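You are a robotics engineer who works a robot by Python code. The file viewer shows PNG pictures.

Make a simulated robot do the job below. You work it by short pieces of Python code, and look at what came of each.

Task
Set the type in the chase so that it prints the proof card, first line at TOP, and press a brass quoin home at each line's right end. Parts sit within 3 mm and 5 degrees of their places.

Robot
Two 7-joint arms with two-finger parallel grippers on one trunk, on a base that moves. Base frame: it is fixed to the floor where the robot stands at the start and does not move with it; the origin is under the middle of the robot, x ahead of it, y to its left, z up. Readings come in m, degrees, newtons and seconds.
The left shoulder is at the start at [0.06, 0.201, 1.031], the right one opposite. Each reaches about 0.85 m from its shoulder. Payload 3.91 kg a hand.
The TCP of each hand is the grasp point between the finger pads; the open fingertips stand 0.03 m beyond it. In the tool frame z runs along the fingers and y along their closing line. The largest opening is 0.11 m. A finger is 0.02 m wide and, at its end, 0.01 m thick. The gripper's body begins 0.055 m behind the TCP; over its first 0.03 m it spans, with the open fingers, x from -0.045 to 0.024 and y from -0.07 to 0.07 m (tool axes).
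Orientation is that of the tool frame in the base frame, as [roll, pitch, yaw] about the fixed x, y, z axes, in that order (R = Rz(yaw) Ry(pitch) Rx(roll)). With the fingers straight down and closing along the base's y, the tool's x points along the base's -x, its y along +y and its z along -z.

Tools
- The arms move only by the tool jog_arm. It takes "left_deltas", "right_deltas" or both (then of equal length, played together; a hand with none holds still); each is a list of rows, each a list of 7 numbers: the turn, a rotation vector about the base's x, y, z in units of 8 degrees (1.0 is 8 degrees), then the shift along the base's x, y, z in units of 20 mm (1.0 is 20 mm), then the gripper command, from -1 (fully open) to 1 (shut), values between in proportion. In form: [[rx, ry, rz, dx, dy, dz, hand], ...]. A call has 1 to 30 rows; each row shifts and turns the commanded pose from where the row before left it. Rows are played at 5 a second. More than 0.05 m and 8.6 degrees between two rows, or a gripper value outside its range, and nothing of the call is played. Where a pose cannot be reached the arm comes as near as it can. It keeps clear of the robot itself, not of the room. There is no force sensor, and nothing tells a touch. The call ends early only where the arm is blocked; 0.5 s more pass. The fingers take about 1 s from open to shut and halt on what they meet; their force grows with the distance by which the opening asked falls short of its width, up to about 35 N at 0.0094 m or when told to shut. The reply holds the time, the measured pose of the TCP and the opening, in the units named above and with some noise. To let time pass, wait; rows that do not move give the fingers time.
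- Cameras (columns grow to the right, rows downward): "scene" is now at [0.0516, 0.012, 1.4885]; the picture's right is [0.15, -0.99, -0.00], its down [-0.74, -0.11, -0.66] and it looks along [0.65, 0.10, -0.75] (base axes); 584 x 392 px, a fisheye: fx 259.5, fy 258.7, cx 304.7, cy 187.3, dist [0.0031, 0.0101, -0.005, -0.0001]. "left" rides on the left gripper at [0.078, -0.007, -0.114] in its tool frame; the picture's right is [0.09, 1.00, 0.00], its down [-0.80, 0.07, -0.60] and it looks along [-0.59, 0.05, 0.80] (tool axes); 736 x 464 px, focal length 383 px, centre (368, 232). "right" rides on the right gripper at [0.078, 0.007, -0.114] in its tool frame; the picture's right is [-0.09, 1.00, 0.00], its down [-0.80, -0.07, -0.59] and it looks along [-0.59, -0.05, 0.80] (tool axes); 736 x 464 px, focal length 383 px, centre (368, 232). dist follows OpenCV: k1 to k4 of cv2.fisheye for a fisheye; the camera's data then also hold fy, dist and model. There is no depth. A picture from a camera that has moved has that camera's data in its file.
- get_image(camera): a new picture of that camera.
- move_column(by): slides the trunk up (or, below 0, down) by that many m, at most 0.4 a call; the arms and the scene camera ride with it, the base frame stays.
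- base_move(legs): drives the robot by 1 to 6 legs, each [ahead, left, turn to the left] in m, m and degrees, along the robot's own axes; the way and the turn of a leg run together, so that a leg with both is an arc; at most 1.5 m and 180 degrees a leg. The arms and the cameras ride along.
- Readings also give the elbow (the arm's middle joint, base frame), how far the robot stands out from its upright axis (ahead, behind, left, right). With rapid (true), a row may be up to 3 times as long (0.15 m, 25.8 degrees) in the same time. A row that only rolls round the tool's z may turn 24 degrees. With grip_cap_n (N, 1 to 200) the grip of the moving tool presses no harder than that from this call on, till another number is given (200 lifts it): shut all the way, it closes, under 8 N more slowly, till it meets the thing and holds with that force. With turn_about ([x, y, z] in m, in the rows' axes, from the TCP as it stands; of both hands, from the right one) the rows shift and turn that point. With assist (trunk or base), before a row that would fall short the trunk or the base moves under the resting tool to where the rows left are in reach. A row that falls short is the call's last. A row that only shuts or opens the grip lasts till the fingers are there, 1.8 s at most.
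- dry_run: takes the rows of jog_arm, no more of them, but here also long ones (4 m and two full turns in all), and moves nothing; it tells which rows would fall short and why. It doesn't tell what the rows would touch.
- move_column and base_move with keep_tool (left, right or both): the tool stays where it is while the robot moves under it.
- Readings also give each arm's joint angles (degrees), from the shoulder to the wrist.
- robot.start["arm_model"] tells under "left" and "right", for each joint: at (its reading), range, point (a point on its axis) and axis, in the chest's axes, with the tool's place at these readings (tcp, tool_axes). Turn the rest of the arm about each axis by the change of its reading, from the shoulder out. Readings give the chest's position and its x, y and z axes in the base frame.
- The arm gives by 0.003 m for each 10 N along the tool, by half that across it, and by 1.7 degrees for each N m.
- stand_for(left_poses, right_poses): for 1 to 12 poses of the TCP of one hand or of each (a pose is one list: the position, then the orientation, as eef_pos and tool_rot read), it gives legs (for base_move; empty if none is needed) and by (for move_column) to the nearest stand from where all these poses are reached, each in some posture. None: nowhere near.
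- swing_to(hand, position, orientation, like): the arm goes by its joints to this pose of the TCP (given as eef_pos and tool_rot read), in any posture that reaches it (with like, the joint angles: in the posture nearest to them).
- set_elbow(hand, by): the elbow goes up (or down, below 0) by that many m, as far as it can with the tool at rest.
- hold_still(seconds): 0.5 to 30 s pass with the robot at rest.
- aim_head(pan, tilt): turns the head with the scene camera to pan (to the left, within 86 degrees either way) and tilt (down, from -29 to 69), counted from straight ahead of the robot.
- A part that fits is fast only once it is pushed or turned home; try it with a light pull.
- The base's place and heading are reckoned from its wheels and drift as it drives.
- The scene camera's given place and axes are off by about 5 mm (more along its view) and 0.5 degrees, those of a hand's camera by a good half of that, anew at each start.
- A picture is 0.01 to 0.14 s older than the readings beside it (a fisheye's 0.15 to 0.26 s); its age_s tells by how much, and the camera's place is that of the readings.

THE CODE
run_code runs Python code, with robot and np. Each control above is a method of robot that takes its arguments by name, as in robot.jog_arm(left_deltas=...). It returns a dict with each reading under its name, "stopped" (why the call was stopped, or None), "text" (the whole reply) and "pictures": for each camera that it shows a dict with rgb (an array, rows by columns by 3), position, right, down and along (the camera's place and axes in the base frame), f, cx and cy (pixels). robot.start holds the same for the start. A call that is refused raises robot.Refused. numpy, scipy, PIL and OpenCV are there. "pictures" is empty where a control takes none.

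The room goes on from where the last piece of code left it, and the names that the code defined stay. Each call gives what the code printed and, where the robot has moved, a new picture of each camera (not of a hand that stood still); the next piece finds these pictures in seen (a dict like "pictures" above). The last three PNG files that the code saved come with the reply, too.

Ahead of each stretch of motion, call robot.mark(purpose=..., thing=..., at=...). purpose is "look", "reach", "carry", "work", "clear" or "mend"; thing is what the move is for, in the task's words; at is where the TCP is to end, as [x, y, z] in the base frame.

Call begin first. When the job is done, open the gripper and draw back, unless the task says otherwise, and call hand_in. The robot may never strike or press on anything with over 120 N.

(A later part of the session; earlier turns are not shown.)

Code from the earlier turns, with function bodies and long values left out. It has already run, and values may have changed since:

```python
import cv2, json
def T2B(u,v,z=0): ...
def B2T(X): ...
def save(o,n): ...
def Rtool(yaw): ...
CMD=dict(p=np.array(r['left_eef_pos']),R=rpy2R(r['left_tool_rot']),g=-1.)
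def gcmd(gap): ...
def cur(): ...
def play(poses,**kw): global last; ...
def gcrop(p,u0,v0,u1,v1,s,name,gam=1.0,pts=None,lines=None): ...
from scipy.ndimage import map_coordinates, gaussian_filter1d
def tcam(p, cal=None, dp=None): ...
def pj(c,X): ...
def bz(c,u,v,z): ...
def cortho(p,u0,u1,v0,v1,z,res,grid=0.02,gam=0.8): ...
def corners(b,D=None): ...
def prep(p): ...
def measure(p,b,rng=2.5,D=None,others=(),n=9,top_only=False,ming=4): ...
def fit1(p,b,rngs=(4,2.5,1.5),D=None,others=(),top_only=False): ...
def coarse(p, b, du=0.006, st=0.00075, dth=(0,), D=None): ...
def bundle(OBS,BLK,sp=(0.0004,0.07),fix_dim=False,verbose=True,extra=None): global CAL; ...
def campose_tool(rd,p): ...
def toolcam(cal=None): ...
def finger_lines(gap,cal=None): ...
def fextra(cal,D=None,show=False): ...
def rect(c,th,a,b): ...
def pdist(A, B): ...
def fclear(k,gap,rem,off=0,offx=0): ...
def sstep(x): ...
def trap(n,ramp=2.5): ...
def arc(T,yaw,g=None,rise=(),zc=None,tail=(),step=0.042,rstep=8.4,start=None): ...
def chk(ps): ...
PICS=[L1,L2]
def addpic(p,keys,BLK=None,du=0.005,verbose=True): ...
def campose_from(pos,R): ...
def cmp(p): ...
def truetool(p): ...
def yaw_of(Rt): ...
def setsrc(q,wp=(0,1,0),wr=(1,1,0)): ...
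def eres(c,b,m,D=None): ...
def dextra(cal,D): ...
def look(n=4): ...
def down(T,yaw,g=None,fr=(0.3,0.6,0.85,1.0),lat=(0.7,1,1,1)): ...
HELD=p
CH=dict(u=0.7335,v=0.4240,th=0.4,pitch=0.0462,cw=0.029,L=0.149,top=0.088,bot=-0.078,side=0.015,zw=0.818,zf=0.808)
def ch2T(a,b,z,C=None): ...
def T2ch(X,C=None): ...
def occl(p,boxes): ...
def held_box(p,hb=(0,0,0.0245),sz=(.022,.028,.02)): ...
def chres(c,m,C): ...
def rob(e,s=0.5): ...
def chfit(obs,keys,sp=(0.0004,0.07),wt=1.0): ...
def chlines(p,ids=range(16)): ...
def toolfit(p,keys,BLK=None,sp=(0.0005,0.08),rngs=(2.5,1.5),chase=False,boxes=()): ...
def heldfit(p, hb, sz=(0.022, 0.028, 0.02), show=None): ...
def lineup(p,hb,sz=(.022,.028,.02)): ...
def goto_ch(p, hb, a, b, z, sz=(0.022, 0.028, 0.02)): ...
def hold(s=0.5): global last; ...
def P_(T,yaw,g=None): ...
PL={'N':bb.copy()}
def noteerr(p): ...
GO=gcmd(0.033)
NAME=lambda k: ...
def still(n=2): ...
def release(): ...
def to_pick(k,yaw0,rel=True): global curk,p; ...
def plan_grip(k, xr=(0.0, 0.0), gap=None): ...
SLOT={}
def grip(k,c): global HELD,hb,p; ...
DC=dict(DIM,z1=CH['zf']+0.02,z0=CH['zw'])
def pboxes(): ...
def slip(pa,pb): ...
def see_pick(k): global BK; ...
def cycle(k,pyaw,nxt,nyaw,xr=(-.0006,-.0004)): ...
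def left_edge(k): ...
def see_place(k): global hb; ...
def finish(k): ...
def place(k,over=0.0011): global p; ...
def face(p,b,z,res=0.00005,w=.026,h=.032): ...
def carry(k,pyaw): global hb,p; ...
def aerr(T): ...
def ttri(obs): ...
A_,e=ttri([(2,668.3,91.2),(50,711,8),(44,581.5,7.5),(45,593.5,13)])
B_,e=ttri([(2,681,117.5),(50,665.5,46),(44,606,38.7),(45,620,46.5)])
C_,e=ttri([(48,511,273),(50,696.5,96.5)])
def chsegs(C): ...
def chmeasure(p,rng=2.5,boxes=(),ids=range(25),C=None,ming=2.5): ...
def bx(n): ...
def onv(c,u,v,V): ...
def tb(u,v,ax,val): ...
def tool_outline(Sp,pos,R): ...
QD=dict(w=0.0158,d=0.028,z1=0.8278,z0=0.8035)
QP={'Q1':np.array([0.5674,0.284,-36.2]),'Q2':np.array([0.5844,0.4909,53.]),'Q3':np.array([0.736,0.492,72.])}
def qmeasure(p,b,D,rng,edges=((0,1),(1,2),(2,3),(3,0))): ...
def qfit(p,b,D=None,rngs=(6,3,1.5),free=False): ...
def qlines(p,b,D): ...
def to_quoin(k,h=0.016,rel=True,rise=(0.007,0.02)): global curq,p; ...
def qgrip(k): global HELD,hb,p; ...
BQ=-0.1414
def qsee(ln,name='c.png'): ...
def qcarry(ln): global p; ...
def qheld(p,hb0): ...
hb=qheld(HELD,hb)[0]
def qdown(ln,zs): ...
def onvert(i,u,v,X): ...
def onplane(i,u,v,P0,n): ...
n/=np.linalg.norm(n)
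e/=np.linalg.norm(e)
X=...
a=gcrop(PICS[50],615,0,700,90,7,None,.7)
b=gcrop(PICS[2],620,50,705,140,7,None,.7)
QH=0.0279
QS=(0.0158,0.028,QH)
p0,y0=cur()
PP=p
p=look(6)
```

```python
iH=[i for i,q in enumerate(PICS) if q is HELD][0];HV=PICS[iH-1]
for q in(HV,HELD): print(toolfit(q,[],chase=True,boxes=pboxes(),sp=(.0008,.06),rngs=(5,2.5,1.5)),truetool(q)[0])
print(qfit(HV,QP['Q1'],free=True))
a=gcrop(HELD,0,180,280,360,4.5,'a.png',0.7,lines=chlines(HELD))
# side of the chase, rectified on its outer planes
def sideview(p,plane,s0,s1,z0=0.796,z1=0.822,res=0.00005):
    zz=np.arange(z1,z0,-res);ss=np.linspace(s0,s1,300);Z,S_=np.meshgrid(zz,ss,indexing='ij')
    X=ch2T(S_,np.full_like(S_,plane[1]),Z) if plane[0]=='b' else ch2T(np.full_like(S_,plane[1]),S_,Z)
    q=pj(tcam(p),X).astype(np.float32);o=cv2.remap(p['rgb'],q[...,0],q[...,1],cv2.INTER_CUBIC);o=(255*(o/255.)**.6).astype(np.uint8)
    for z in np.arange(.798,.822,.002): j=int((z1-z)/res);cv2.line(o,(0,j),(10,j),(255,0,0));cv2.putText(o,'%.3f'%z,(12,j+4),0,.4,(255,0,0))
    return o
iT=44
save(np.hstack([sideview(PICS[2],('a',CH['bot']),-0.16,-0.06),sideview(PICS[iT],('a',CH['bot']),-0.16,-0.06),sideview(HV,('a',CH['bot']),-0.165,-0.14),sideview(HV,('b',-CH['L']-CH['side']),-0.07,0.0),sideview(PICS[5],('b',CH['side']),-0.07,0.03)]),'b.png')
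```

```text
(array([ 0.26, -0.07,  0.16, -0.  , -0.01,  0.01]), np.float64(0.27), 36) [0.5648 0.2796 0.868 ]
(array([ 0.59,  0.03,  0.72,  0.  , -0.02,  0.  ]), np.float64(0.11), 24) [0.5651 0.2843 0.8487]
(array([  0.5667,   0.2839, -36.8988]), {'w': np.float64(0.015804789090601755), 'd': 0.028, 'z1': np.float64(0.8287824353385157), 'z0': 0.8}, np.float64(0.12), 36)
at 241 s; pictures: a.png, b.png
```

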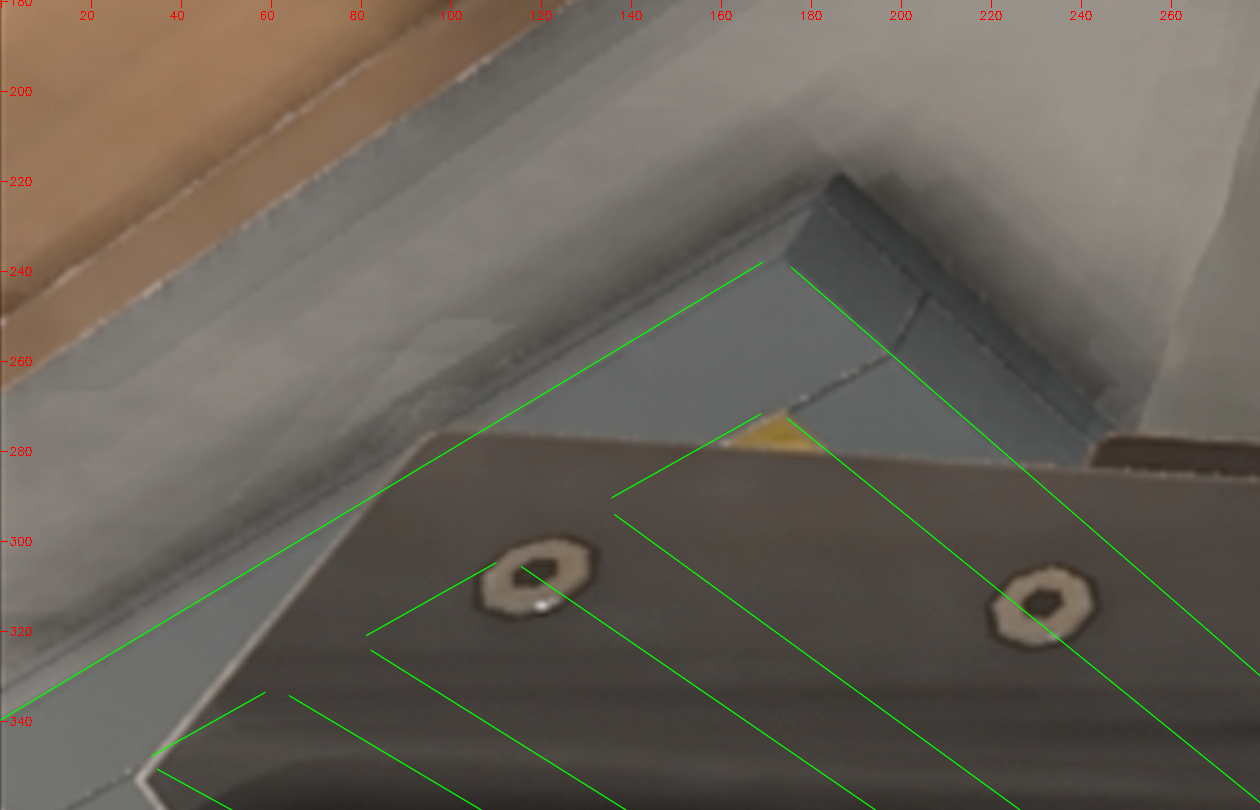

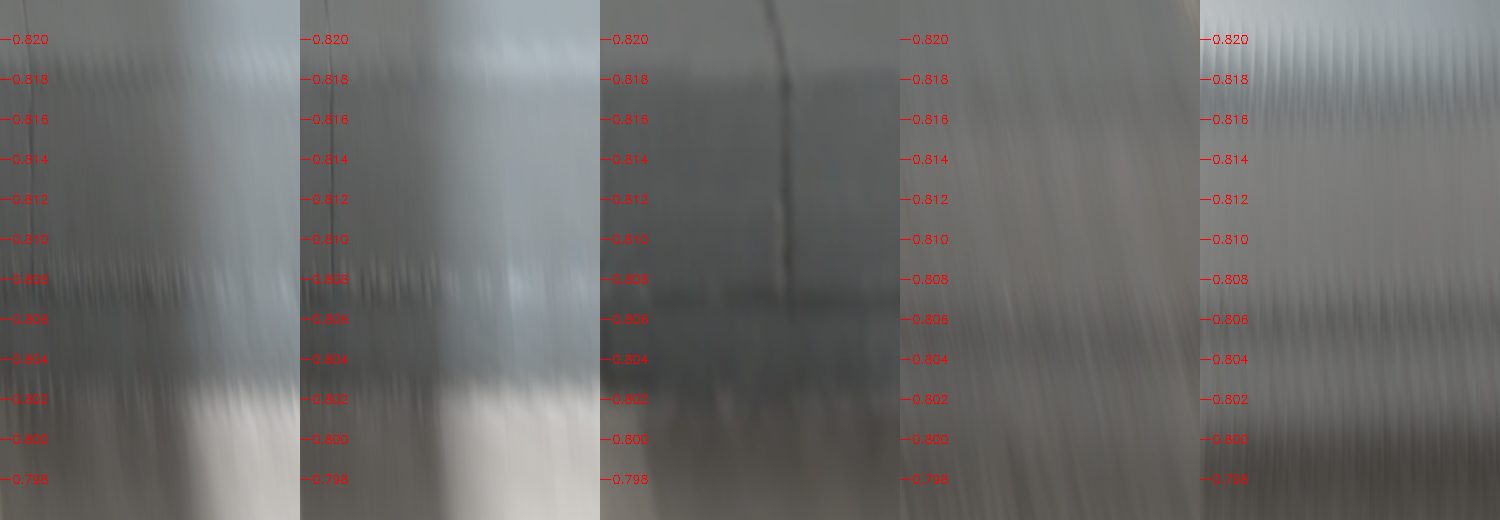

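```python
for i,l in((50,[(665.5,46),(711,8),(631.7,35),(633,24),(651,8)]),(2,[(668.3,91.2),(681,117.5),(634.5,80),(640,90)])):
    print(i,[(round(float((X-A_)@e*1e3),1),round(float(X[2]*1e3),1)) for X in [onplane(i,u,v,A_,n) for u,v in l]])
# seat level: triangulate its left edge alone
rowsA=[]
for i,q in enumerate(PICS):
    if 'dp' not in q or truetool(q)[0][1]<0.27 or truetool(q)[0][0]<0.66: continue
    if i>iH: continue
    m=chmeasure(q,3,[held_box(q)]+[corners(PL[k],dict(DC,z1=DC['z1']+.0015,w=.0235,d=.029)) for k in PL if SLOT[k][0]!=0 or SLOT[k][1]<1],ids=[23,12,15,9,14])
    if (m[:,0]==23).sum()>=4 and np.isin(m[:,0],[12,15]).sum()>=4:
        c=tcam(q);mm=m[m[:,0]==23];bs=np.median([T2ch(bz(c,*x[2:4],CH['zf']))[1] for x in mm])
        mr=m[m[:,0]==15] if (m[:,0]==15).sum()>=4 else None
        ref=np.median([T2ch(bz(c,*x[2:4],CH['zw']))[1] for x in mr])+CH['L']+CH['side'] if mr is not None else np.nan
        slope=(bs-T2ch(c[0])[1])/(c[0][2]-CH['zf']);rowsA.append((i,slope,bs*1e3,ref*1e3))
print(np.array(rowsA).round(2))
iP=[i for i,q in enumerate(PICS) if q is PP][0]
save(cortho(PP,0.665,0.76,0.26,0.33,0.836,0.0001,0.005,0.7),'a.png')
q=PICS[34];gcrop(q,200,140,320,230,9,'b.png',0.7)
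```

```text
50 [(16.2, 828.6), (0.6, 828.2), (16.3, 806.8), (12.3, 800.7), (4.7, 800.5)]
2 [(0.9, 826.5), (16.4, 826.7), (5.3, 798.3), (11.7, 798.6)]
[[  34.     -0.54 -133.56   -0.07]
 [  35.     -0.61 -133.5    -0.03]
 [  58.     -0.52 -133.45   -0.08]
 [  59.     -0.59 -133.37   -0.05]
 [  70.     -0.78 -133.48     nan]
 [  74.      0.3  -133.34   -0.09]
 [  75.      0.3  -133.41   -0.14]
 [  78.      0.43 -133.52   -0.51]]
at 241 s; pictures: a.png, b.png
```

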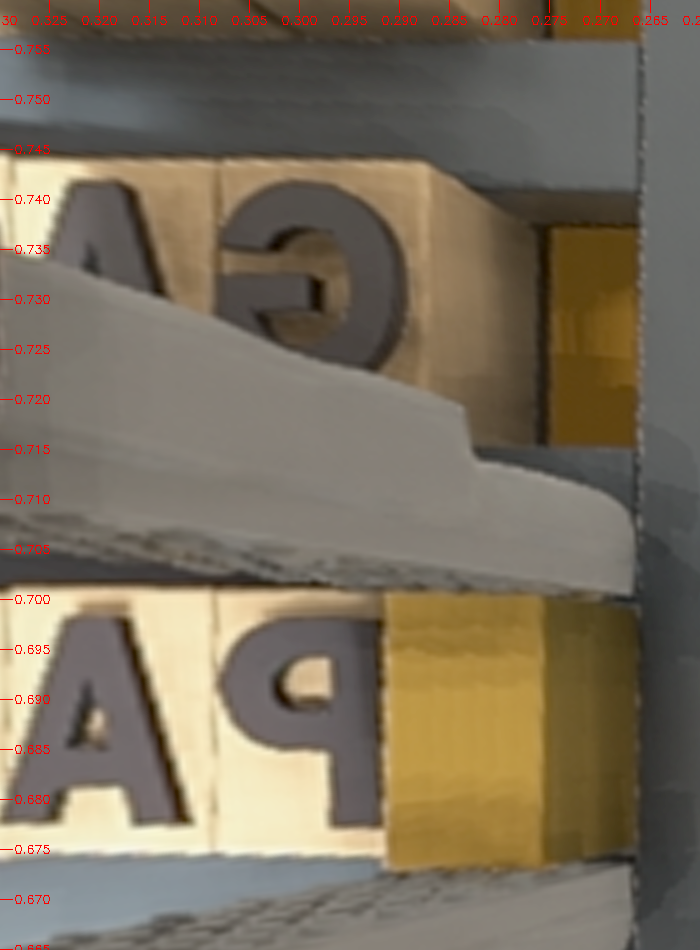

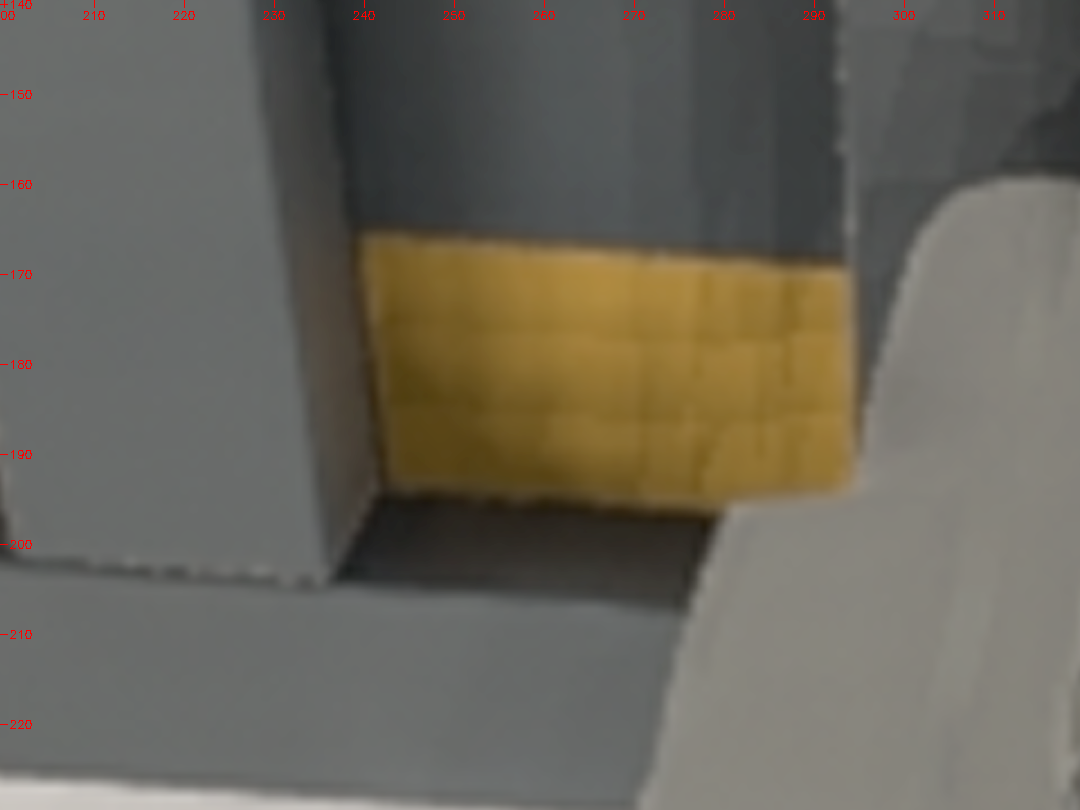

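```python
print('foot',ttri([(50,651,8),(2,634.5,80)]),ttri([(50,633,24),(2,640,90)]))
print('top',ttri([(2,668.3,91.2),(50,711,8),(44,581.5,7.5),(45,593.5,13),(iH-1,333,165.2)]))
print('top B',ttri([(2,681,117.5),(50,665.5,46),(44,606,38.7),(45,620,46.5),(iH-1,331.3,195.8)]))
print('top C',ttri([(48,511,273),(50,696.5,96.5),(iH-1,391,201)]))
print('top D',ttri([(48,512.3,251.5),(iH-1,396,171)]))
# table's right edge seen from several camera places
res=[]
for i,q in enumerate(PICS[:iH]):
    if 'dp' not in q: continue
    c=tcam(q);prep(q);vals=[]
    for u in np.arange(0.56,0.9,0.01):
        vs=np.arange(0.045,0.0,-0.0001);X=np.c_[np.full_like(vs,u),vs,np.full_like(vs,0.801)]
        if (((X-c[0])@c[1])[:,2]<0.05).any(): continue
        x=pj(c,X)
        if x.min()<3 or x[:,0].max()>732 or x[:,1].max()>460 or map_coordinates(q['mask'],x.T[::-1],order=0).any(): continue
        f=q['rgb'].astype(float);g=np.sqrt(sum(gaussian_filter1d(map_coordinates(f[...,ch],x.T[::-1],order=1),5,order=1,mode='nearest')**2 for ch in range(3)))
        vals.append((u,vs[g.argmax()]))
    if len(vals)>=8:
        v=np.array(vals);off=np.median(v[:,1]-0.0086*(v[:,0]-0.72));res.append((i,(c[0][1]-off)/(c[0][2]-0.801),off*1e3,np.median(abs(v[:,1]-0.0086*(v[:,0]-0.72)-off))*1e3,len(v),v[:,0].mean()))
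print(np.array(res).round(2))
```

```text
foot (array([0.5768, 0.2731, 0.7999]), [array([-0.4, -0.9]), array([ 1. , -0.3])]) (array([0.5807, 0.2792, 0.799 ]), [array([-0.5, -1.1]), array([ 1.2, -0.3])])
top (array([0.5742, 0.2699, 0.8274]), [array([ 1.1, -0.6]), array([-0.9, -0.7]), array([ 0.4, -1.6]), array([0. , 0.1]), array([-1. ,  0.6])])
top B (array([0.5834, 0.2824, 0.8275]), [array([ 1. , -0.3]), array([-0.8, -1.3]), array([ 0.9, -0.8]), array([0.4, 0. ]), array([-0.6, -0. ])])
top C (array([0.5608, 0.2991, 0.8269]), [array([0.8, 0.5]), array([-0.5,  0. ]), array([-0.6, -0.7])])
top D (array([0.552 , 0.2877, 0.8253]), [array([ 0.8, -0.5]), array([-0.9,  0.4])])
[[ 0.    0.2   8.8   0.76 33.    0.73]
 [ 1.    0.8  10.47  0.38 17.    0.72]
 [ 2.    0.68 10.32  0.23 15.    0.67]
 [ 3.    0.79 10.37  0.25 10.    0.67]
 [ 4.    0.78 10.39  0.16 11.    0.67]
 [28.    0.93 10.07  0.27 11.    0.84]
 [29.    1.   10.01  0.19 11.    0.84]
 [40.    0.89 10.64  0.3  15.    0.75]
 [41.    0.95 10.68  0.27 13.    0.75]
 [52.    0.42  8.86  0.47  8.    0.76]
 [53.    0.46  8.68  0.17  9.    0.76]
 [64.    0.87 10.58  0.43 12.    0.69]
 [65.    0.95 10.84  0.27  9.    0.68]
 [68.    0.79  9.96  0.39 14.    0.74]
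 [69.    0.84  9.81  0.26 11.    0.74]
 [76.    0.56  8.4   0.09  9.    0.84]
 [77.    0.62  8.7   0.13  8.    0.84]]
at 241 s; pictures: none, as the robot has not moved
```

```python
a=gcrop(PICS[5],180,40,260,80,10,None,.7);b=gcrop(HELD,150,200,230,240,10,None,.6)
q=PICS[44];c1=gcrop(q,455,165,535,205,10,None,.6);q=PICS[15];c2=gcrop(q,590,135,670,175,10,None,.6)
q=PICS[24];c3=gcrop(q,265,125,345,165,10,None,.6);q=PICS[10];c4=gcrop(q,520,110,600,150,10,None,.6)
save(np.vstack([np.hstack([a,b]),np.hstack([c1,c2]),np.hstack([c3,c4])]),'a.png')
gcrop(PICS[35],0,200,260,340,5,'b.png',.7)
```

```text
at 241 s; pictures: a.png, b.png
```

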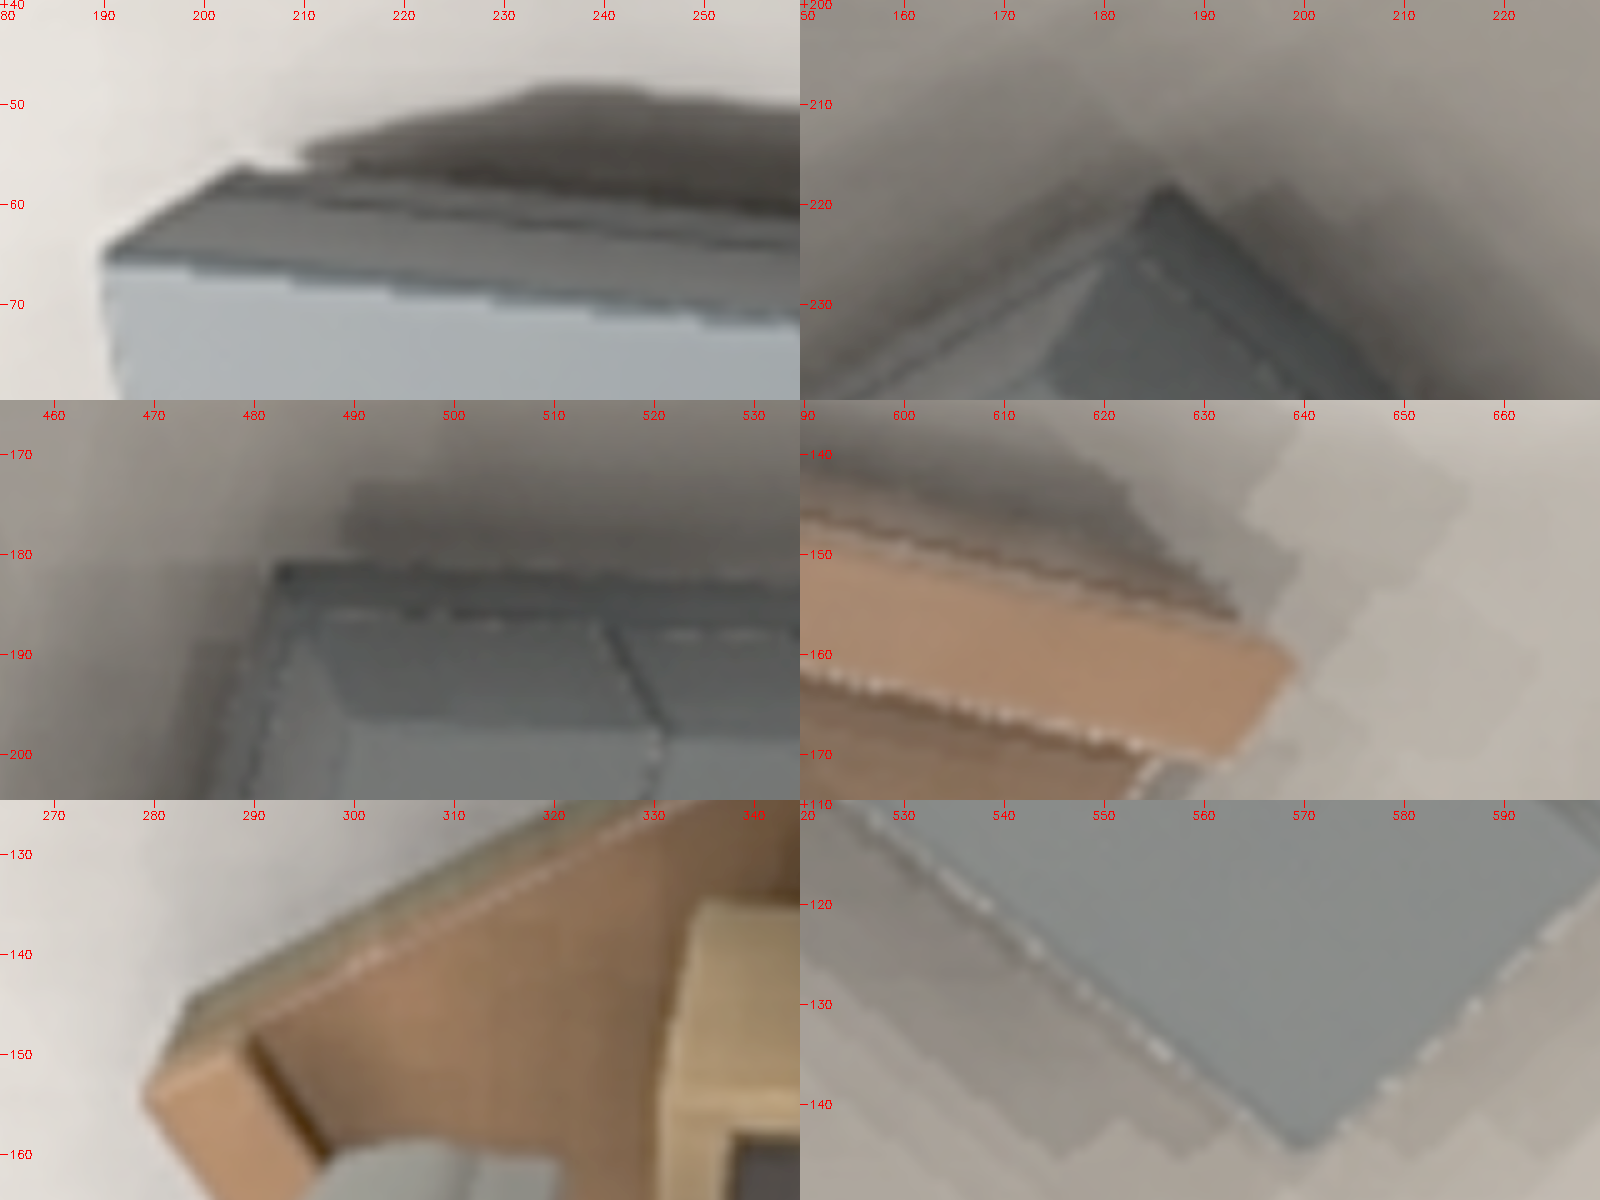

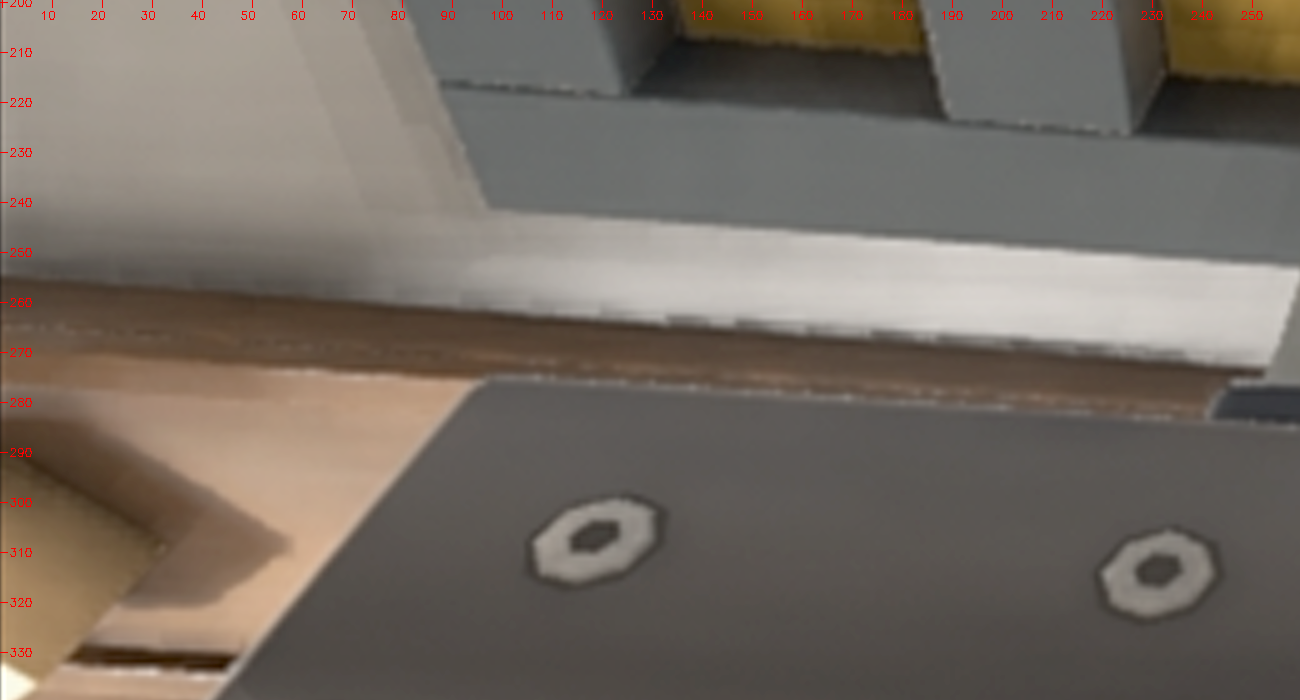

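```python
hb=np.array([hb[0]-0.0003,hb[1],hb[2]])
p0,y0=cur();ab,z,yw=lineup(p,hb,QS);print(ab,z)
d0=np.array([0.0003,-0.0004,0])
robot.mark(purpose='work',thing='brass quoin',at=T2B(*(truetool(p)[0]-[0,0,.002])).tolist())
play([P_(p0+d0-[0,0,d],y0) for d in(.002,.007,.012,.016,.020,.020,.020)]);p=look(6);qsee(-1)
```

```text
[-0.0465 -0.1402] 0.810076530606987
t 242.9 T [0.6864 0.2831 0.8483] err mm [-0.2  0.7 10.7] deg [0.   0.   0.18] gap 0.0273 stop None
fit (array([ 0.35, -1.14,  0.91, -0.01, -0.06,  0.  ]), np.float64(0.19), 101) arm err [ 0.3 -0.4 11.6]
in grip [1.2 0.  0. ] 0.26 13 across -0.06 along 0.73 bottom above floor -6.87 yaw 90.11
at 243 s; pictures: scene, left, c.png
```

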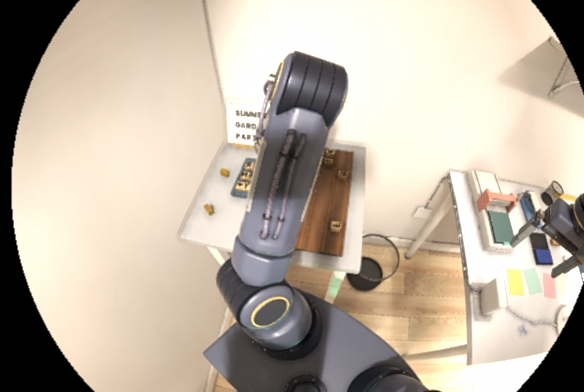

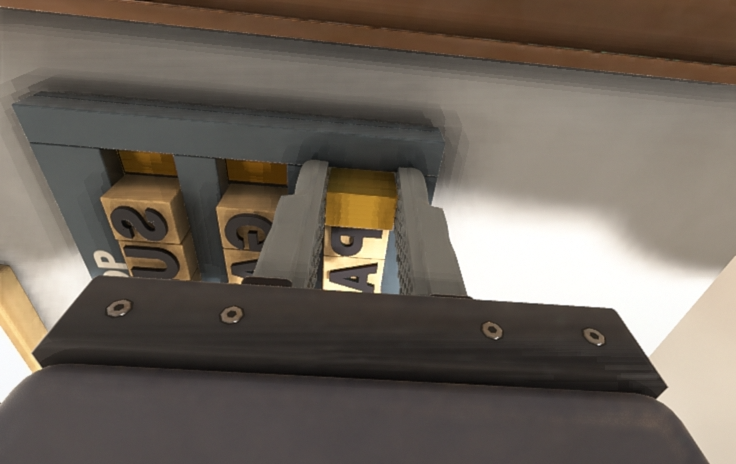

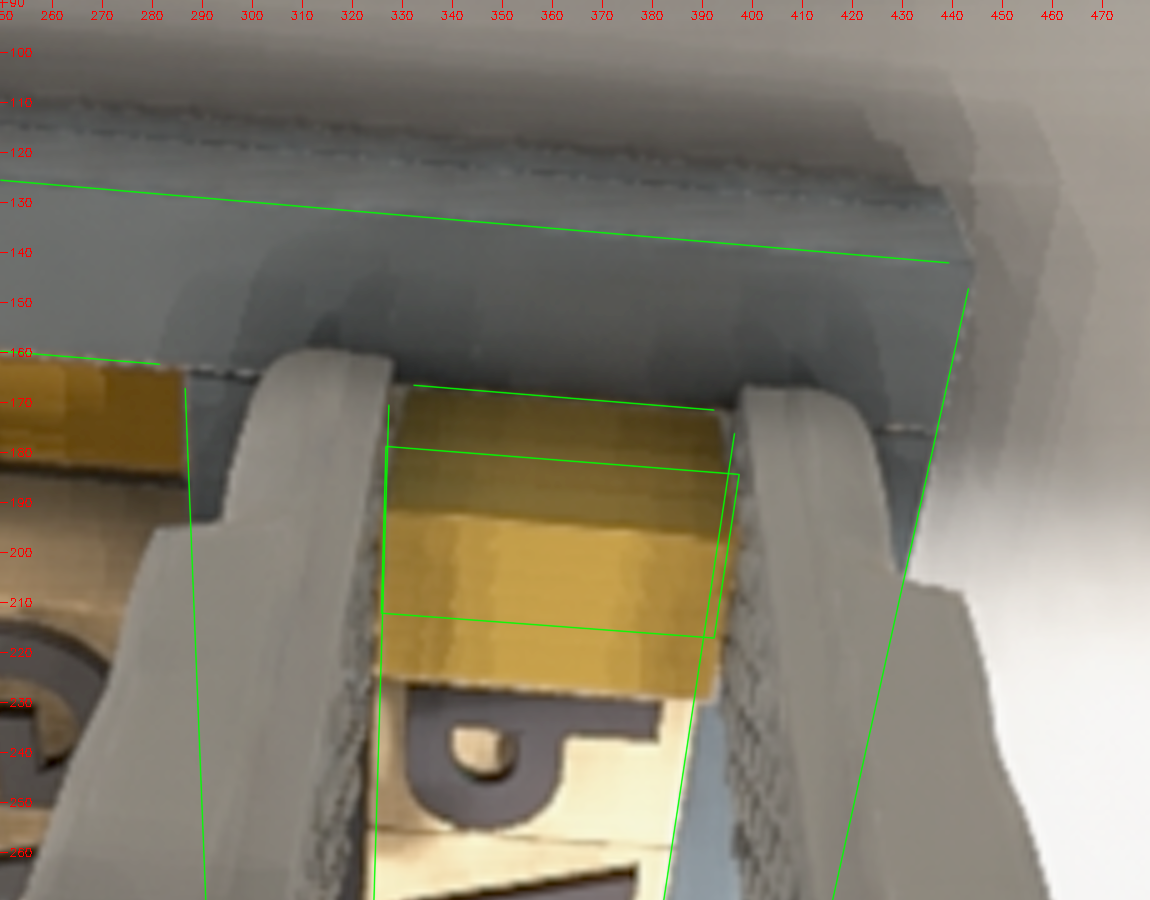

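```python
PS=p;p0,y0=cur()
play([P_(p0+[0,0,d],y0) for d in(.005,.0095,.0105)])
p0,y0=cur()
play([P_(p0,y0)]*2+[P_(p0+[0,0,d],y0) for d in(.002,.004,.004)],grip_cap_n=4);p=look(6)
print(toolfit(p,[],chase=True,boxes=[held_box(p,hb,QS)]+pboxes(),sp=(.0008,.08),rngs=(4,2.5,1.5)),noteerr(p),truetool(p)[0],truetool(PS)[0])
a=cortho(PS,0.665,0.71,0.26,0.33,0.836,0.0001,0.005,0.7);b=cortho(p,0.665,0.71,0.26,0.33,0.836,0.0001,0.005,0.7);save(np.vstack([a,b]),'a.png')
save(np.hstack([gcrop(PS,310,150,410,270,5,None,.7),gcrop(p,310,150,410,270,5,None,.7)]),'b.png')
```

```text
t 243.6 T [0.6865 0.2829 0.8484] err mm [-0.1  0.6  0.3] deg [0.3  0.1  0.18] gap 0.0271 stop None
t 244.7 T [0.6863 0.2827 0.8523] err mm [-0.3  0.4  0.2] deg [0.3  0.2  0.18] gap 0.028 stop None
(array([ 0.25, -1.14,  0.29, -0.02, -0.04,  0.  ]), np.float64(0.15), 102) [-0.  -0.8  0.5] [0.6866 0.2815 0.8526] [0.6869 0.2819 0.8492]
at 245 s; pictures: scene, left, a.png, b.png
```

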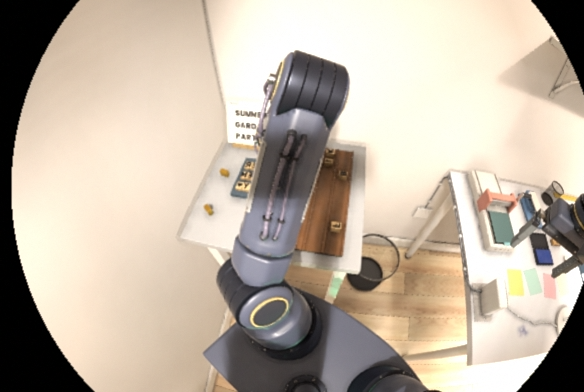

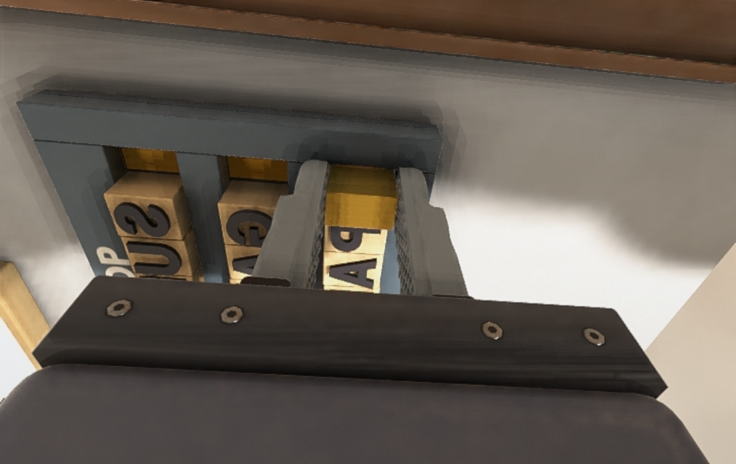

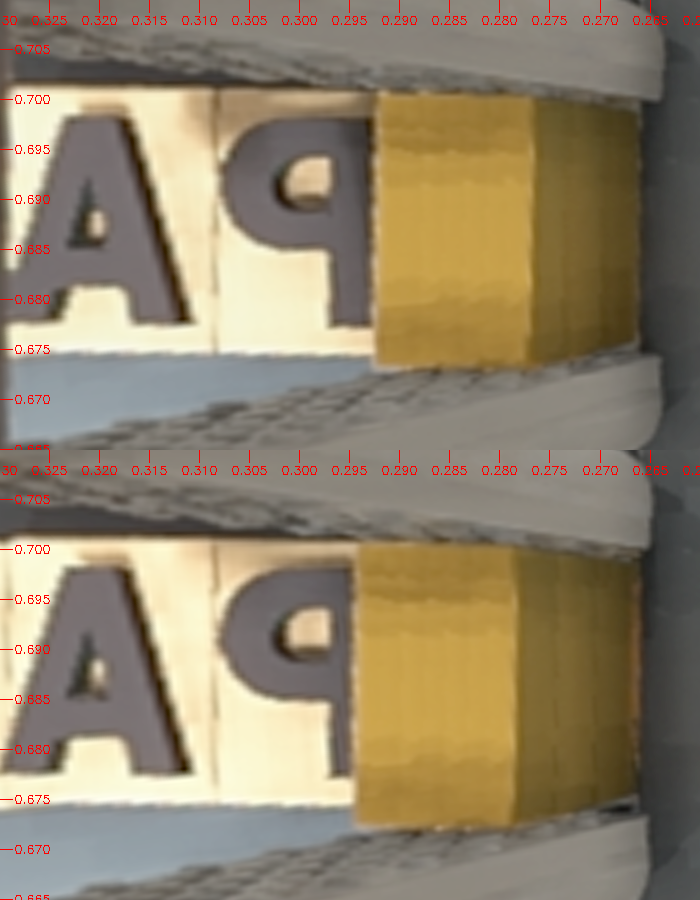

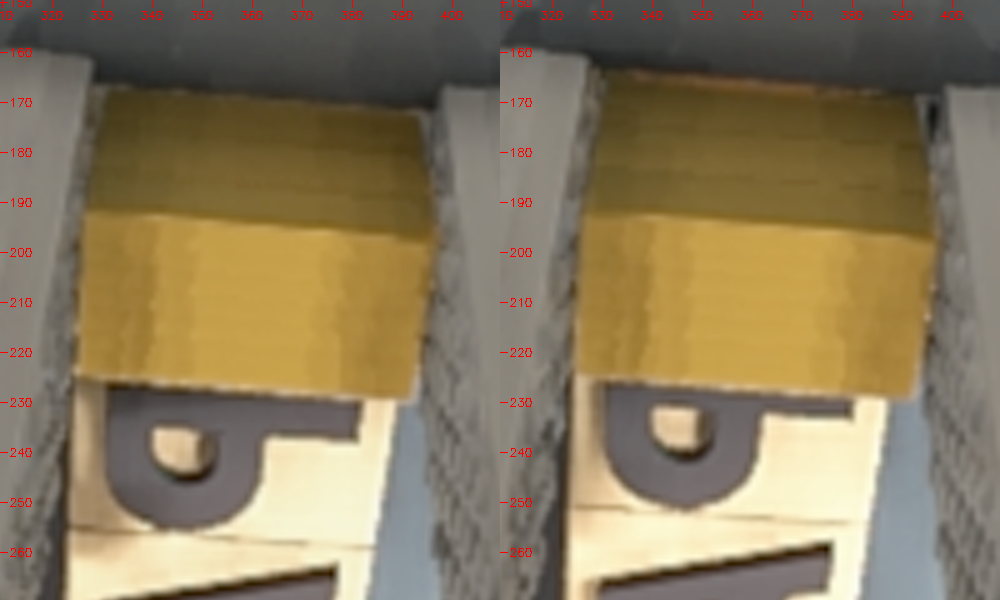

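```python
p0,y0=cur();t,Rt=truetool(p);er=t-p0
robot.mark(purpose='work',thing='brass quoin',at=T2B(*ch2T(-CH['pitch'],BQ,0.866)).tolist())
play([P_(p0-[0,0,.002],y0),P_(p0-[0,0,.0038],y0)])
p1=cur()[0];play([P_(p1,y0,GO)],grip_cap_n=200)
Tq=ch2T(-CH['pitch'],BQ,0.836+0.03)-er
ps=[P_(p1+[0,0,.008],y0),P_(p1+[0,0,.017],y0),P_(Tq+[0,0,.004],y0),P_(Tq+[0,0,.004],y0,1.0)]
play(ps);p=look(4)
print(toolfit(p,[],chase=True,boxes=pboxes(),sp=(.0008,.08),rngs=(4,2.5,1.5)),noteerr(p),T2ch(truetool(p)[0]),truetool(p)[0])
gcrop(p,200,80,520,300,3.5,'a.png',.7,lines=chlines(p))
```

```text
t 245.4 T [0.6868 0.2824 0.849 ] err mm [0.2 0.  0.7] deg [0.3  0.1  0.18] gap 0.028 stop None
t 246.6 T [0.6859 0.282  0.8486] err mm [-0.7 -0.3  0.3] deg [-0.1   0.    0.18] gap 0.0325 stop None
t 248.5 T [0.6858 0.2836 0.8711] err mm [-1.2 -0.7  1.6] deg [-0.2   0.1   0.18] gap 0.0001 stop None
(array([ 0.94, -0.56, -0.25, -0.02, -0.06, -0.  ]), np.float64(0.2), 113) [-0.1 -1.3  1.3] [-0.0462 -0.1418] [0.6869 0.283  0.8708]
at 249 s; pictures: scene, left, a.png
```

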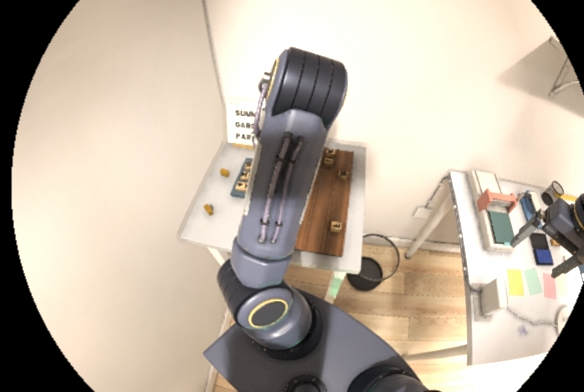

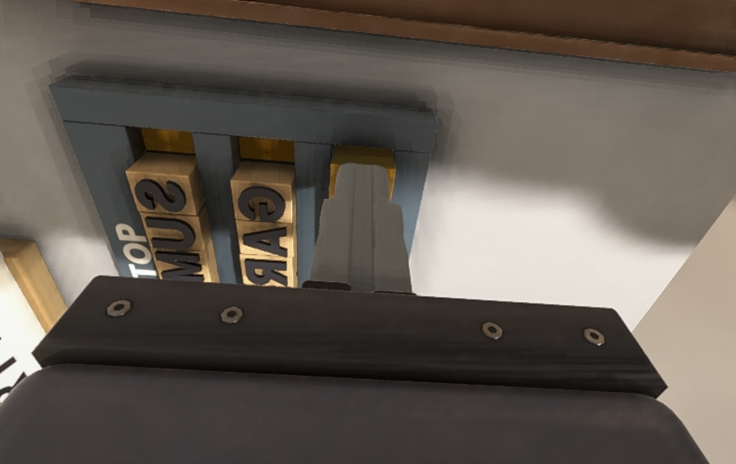

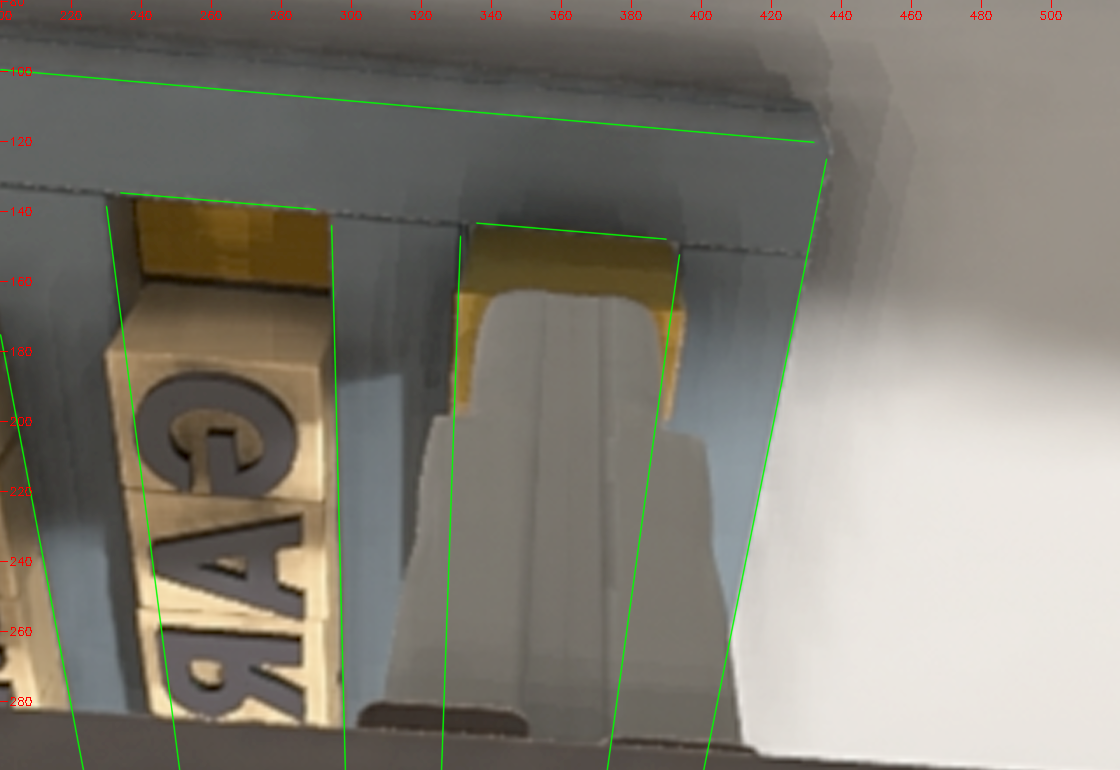

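```python
p0,y0=cur();dc=truetool(p)[0][2]-0.866
play([P_(p0-[0,0,dc+d],y0) for d in(-.001,.004,.009,.014,.018,.021,.021)]);p=look(4)
print(toolfit(p,[],chase=True,boxes=pboxes(),sp=(.0008,.08),rngs=(4,2.5,1.5)),noteerr(p),T2ch(truetool(p)[0]),truetool(p)[0])
gcrop(p,200,80,520,300,3.5,'a.png',.7,lines=chlines(p))
```

```text
t 250.4 T [0.6901 0.2836 0.8665] err mm [ 3.1 -0.6 22.8] deg [-0.   -0.1   0.18] gap 0.0031 stop stopped in row 7 (left hand): the arm was blocked; the commanded pose is now the measured one
clock: 250.4
left_eef_pos: [0.7459, 0.0175, 0.8665]
left_tool_rot: [-179.9, 0.0, -111.4]
left_finger_gap: 0.0031
left_joint angles: [-12.9, 36.2, -67.3, 109.2, 29.1, 42.5, 56.2]
left_elbow: [0.5369, -0.0246, 1.2982]
right_eef_pos: [0.2657, -0.4147, 1.1452]
right_tool_rot: [180.0, -0.1, 127.4]
right_finger_gap: 0.11
right_joint angles: [-5.2, 7.6, 14.6, 88.9, -20.7, 90.9, 20.9]
right_elbow: [-0.0029, -0.2524, 1.3455]
left joints allow a turn about the tool's z of: [280.0, -140.0]
trunk travel left (down, up): [-0.475, 0.115]
robot x, y, heading: [0.1808, 0.0212, -52.7]
stands out: [0.446, 0.287, 0.499, 0.386]
chest position: [0.1826, 0.0212, 1.0296]
chest axes: [[0.6104, -0.7921, -0.0012], [0.7921, 0.6104, 0.0002], [0.0006, -0.0011, 1.0]]
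head pan, tilt: [42.0, 51.9]
stopped in row 7 (left hand): the arm was blocked; the commanded pose is now the measured one
Traceback (most recent call last):
  File "code77", line 3, in <module>
    play([P_(p0-[0,0,dc+d],y0) for d in(-.001,.004,.009,.014,.018,.021,.021)]);p=look(4)
    ~~~~^^^^^^^^^^^^^^^^^^^^^^^^^^^^^^^^^^^^^^^^^^^^^^^^^^^^^^^^^^^^^^^^^^^^^^
  File "code7", line 29, in play
    if last['stopped']: print(last['text']); raise RuntimeError('stopped')
                                             ^^^^^^^^^^^^^^^^^^^^^^^^^^^^^
RuntimeError: stopped
at 250 s; pictures: scene, left
```

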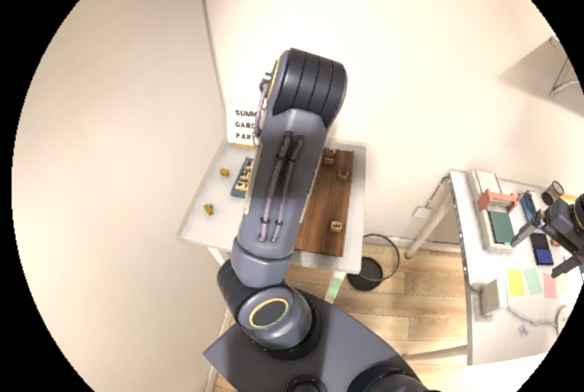

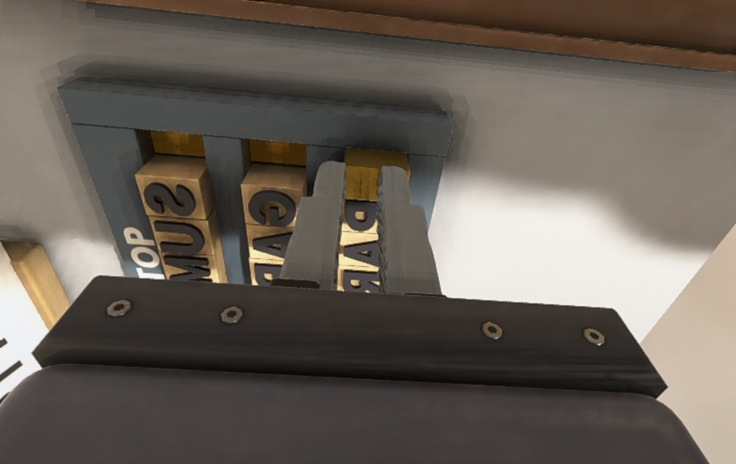

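```python
CMD.update(p=np.array(last['left_eef_pos']),R=Rtool(cur()[1]))
p=look(6);p['gap']=0.014
print(toolfit(p,[],chase=True,boxes=pboxes(),sp=(.004,.3),rngs=(8,5,2.5,1.5)),T2ch(truetool(p)[0]),truetool(p)[0],B2T(p['given']['position']),tcam(p)[0])
gcrop(p,110,60,500,300,3.2,'a.png',.7,lines=chlines(p))
save(cortho(p,0.665,0.80,0.26,0.35,0.828,0.00013,0.01,0.7),'b.png')
```

```text
(array([ 1.93, -0.09, -0.1 , -0.02, -0.25,  0.04]), np.float64(0.19), 113) [-0.0406 -0.1413] [0.6925 0.2835 0.8664] [0.697  0.2068 0.9813] [0.6952 0.2025 0.9795]
at 250 s; pictures: a.png, b.png
```

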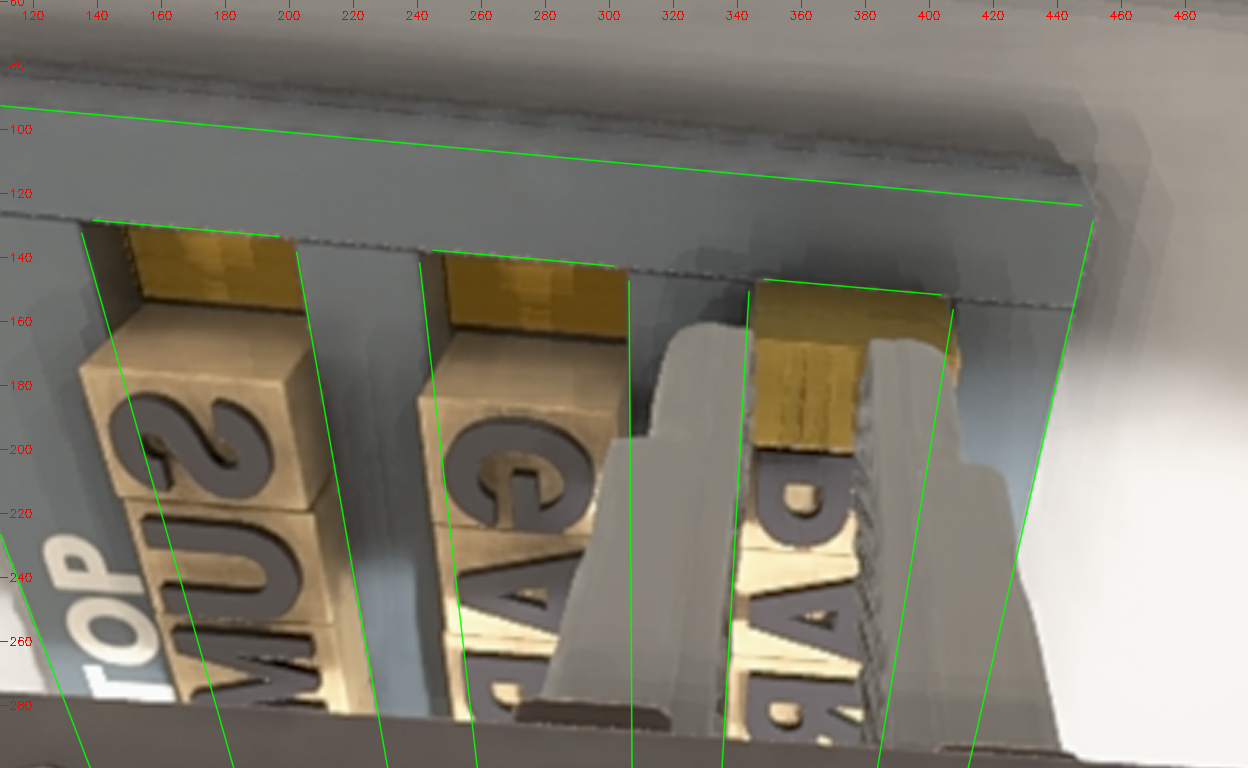

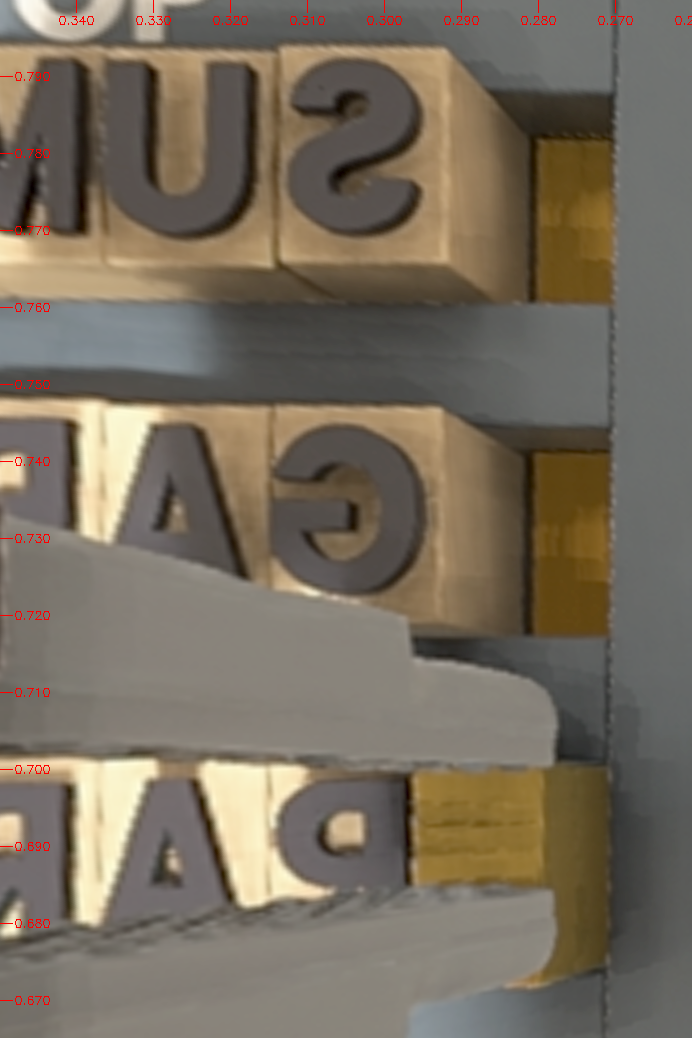

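```python
p0,y0=cur()
robot.mark(purpose='work',thing='brass quoin',at=T2B(*ch2T(-CH['pitch'],BQ-0.003,0.858)).tolist())
G36=gcmd(0.036)
play([P_(p0+[0,0,.004],y0,G36),P_(p0+[-.002,-.001,.007],y0,G36)]+[P_(p0+[-.003,-.002,.007],y0,G36)]*3)
p=look(6)
print(toolfit(p,[],chase=True,boxes=pboxes(),sp=(.001,.08),rngs=(4,2.5,1.5)),noteerr(p),T2ch(truetool(p)[0]),truetool(p)[0])
QC=dict(QD,z1=CH['zf']+0.028)
bq,D,e_,n_=qfit(p,np.r_[ch2T(-CH['pitch'],BQ,0)[:2],CH['th']],QC,free=True);print(T2ch(bq[:2]),bq[2],D,e_,n_)
bq,D,e_,n_=qfit(p,bq,QC);print(T2ch(bq[:2]),bq[2],e_,n_)
gcrop(p,250,90,480,270,5,'a.png',0.7,lines=chlines(p)+qlines(p,bq,D));PQ=p
```

```text
t 252.3 T [0.6871 0.2821 0.8721] err mm [ 0.1  0.4 -1.4] deg [-0.2  -0.2   0.28] gap 0.0363 stop None
(array([-0.27, -0.72,  0.88,  0.01, -0.03, -0.  ]), np.float64(0.2), 110) [-0.2 -0.3 -0.5] [-0.0461 -0.1435] [0.6869 0.2814 0.873 ]
[-0.0462 -0.1422] -0.6133857263814683 {'w': np.float64(0.016002164624999957), 'd': 0.028, 'z1': np.float64(0.837407990369287), 'z0': 0.8} 0.13 36
[-0.0462 -0.1414] -0.7703493391721107 0.29 36
at 252 s; pictures: scene, left, a.png
```

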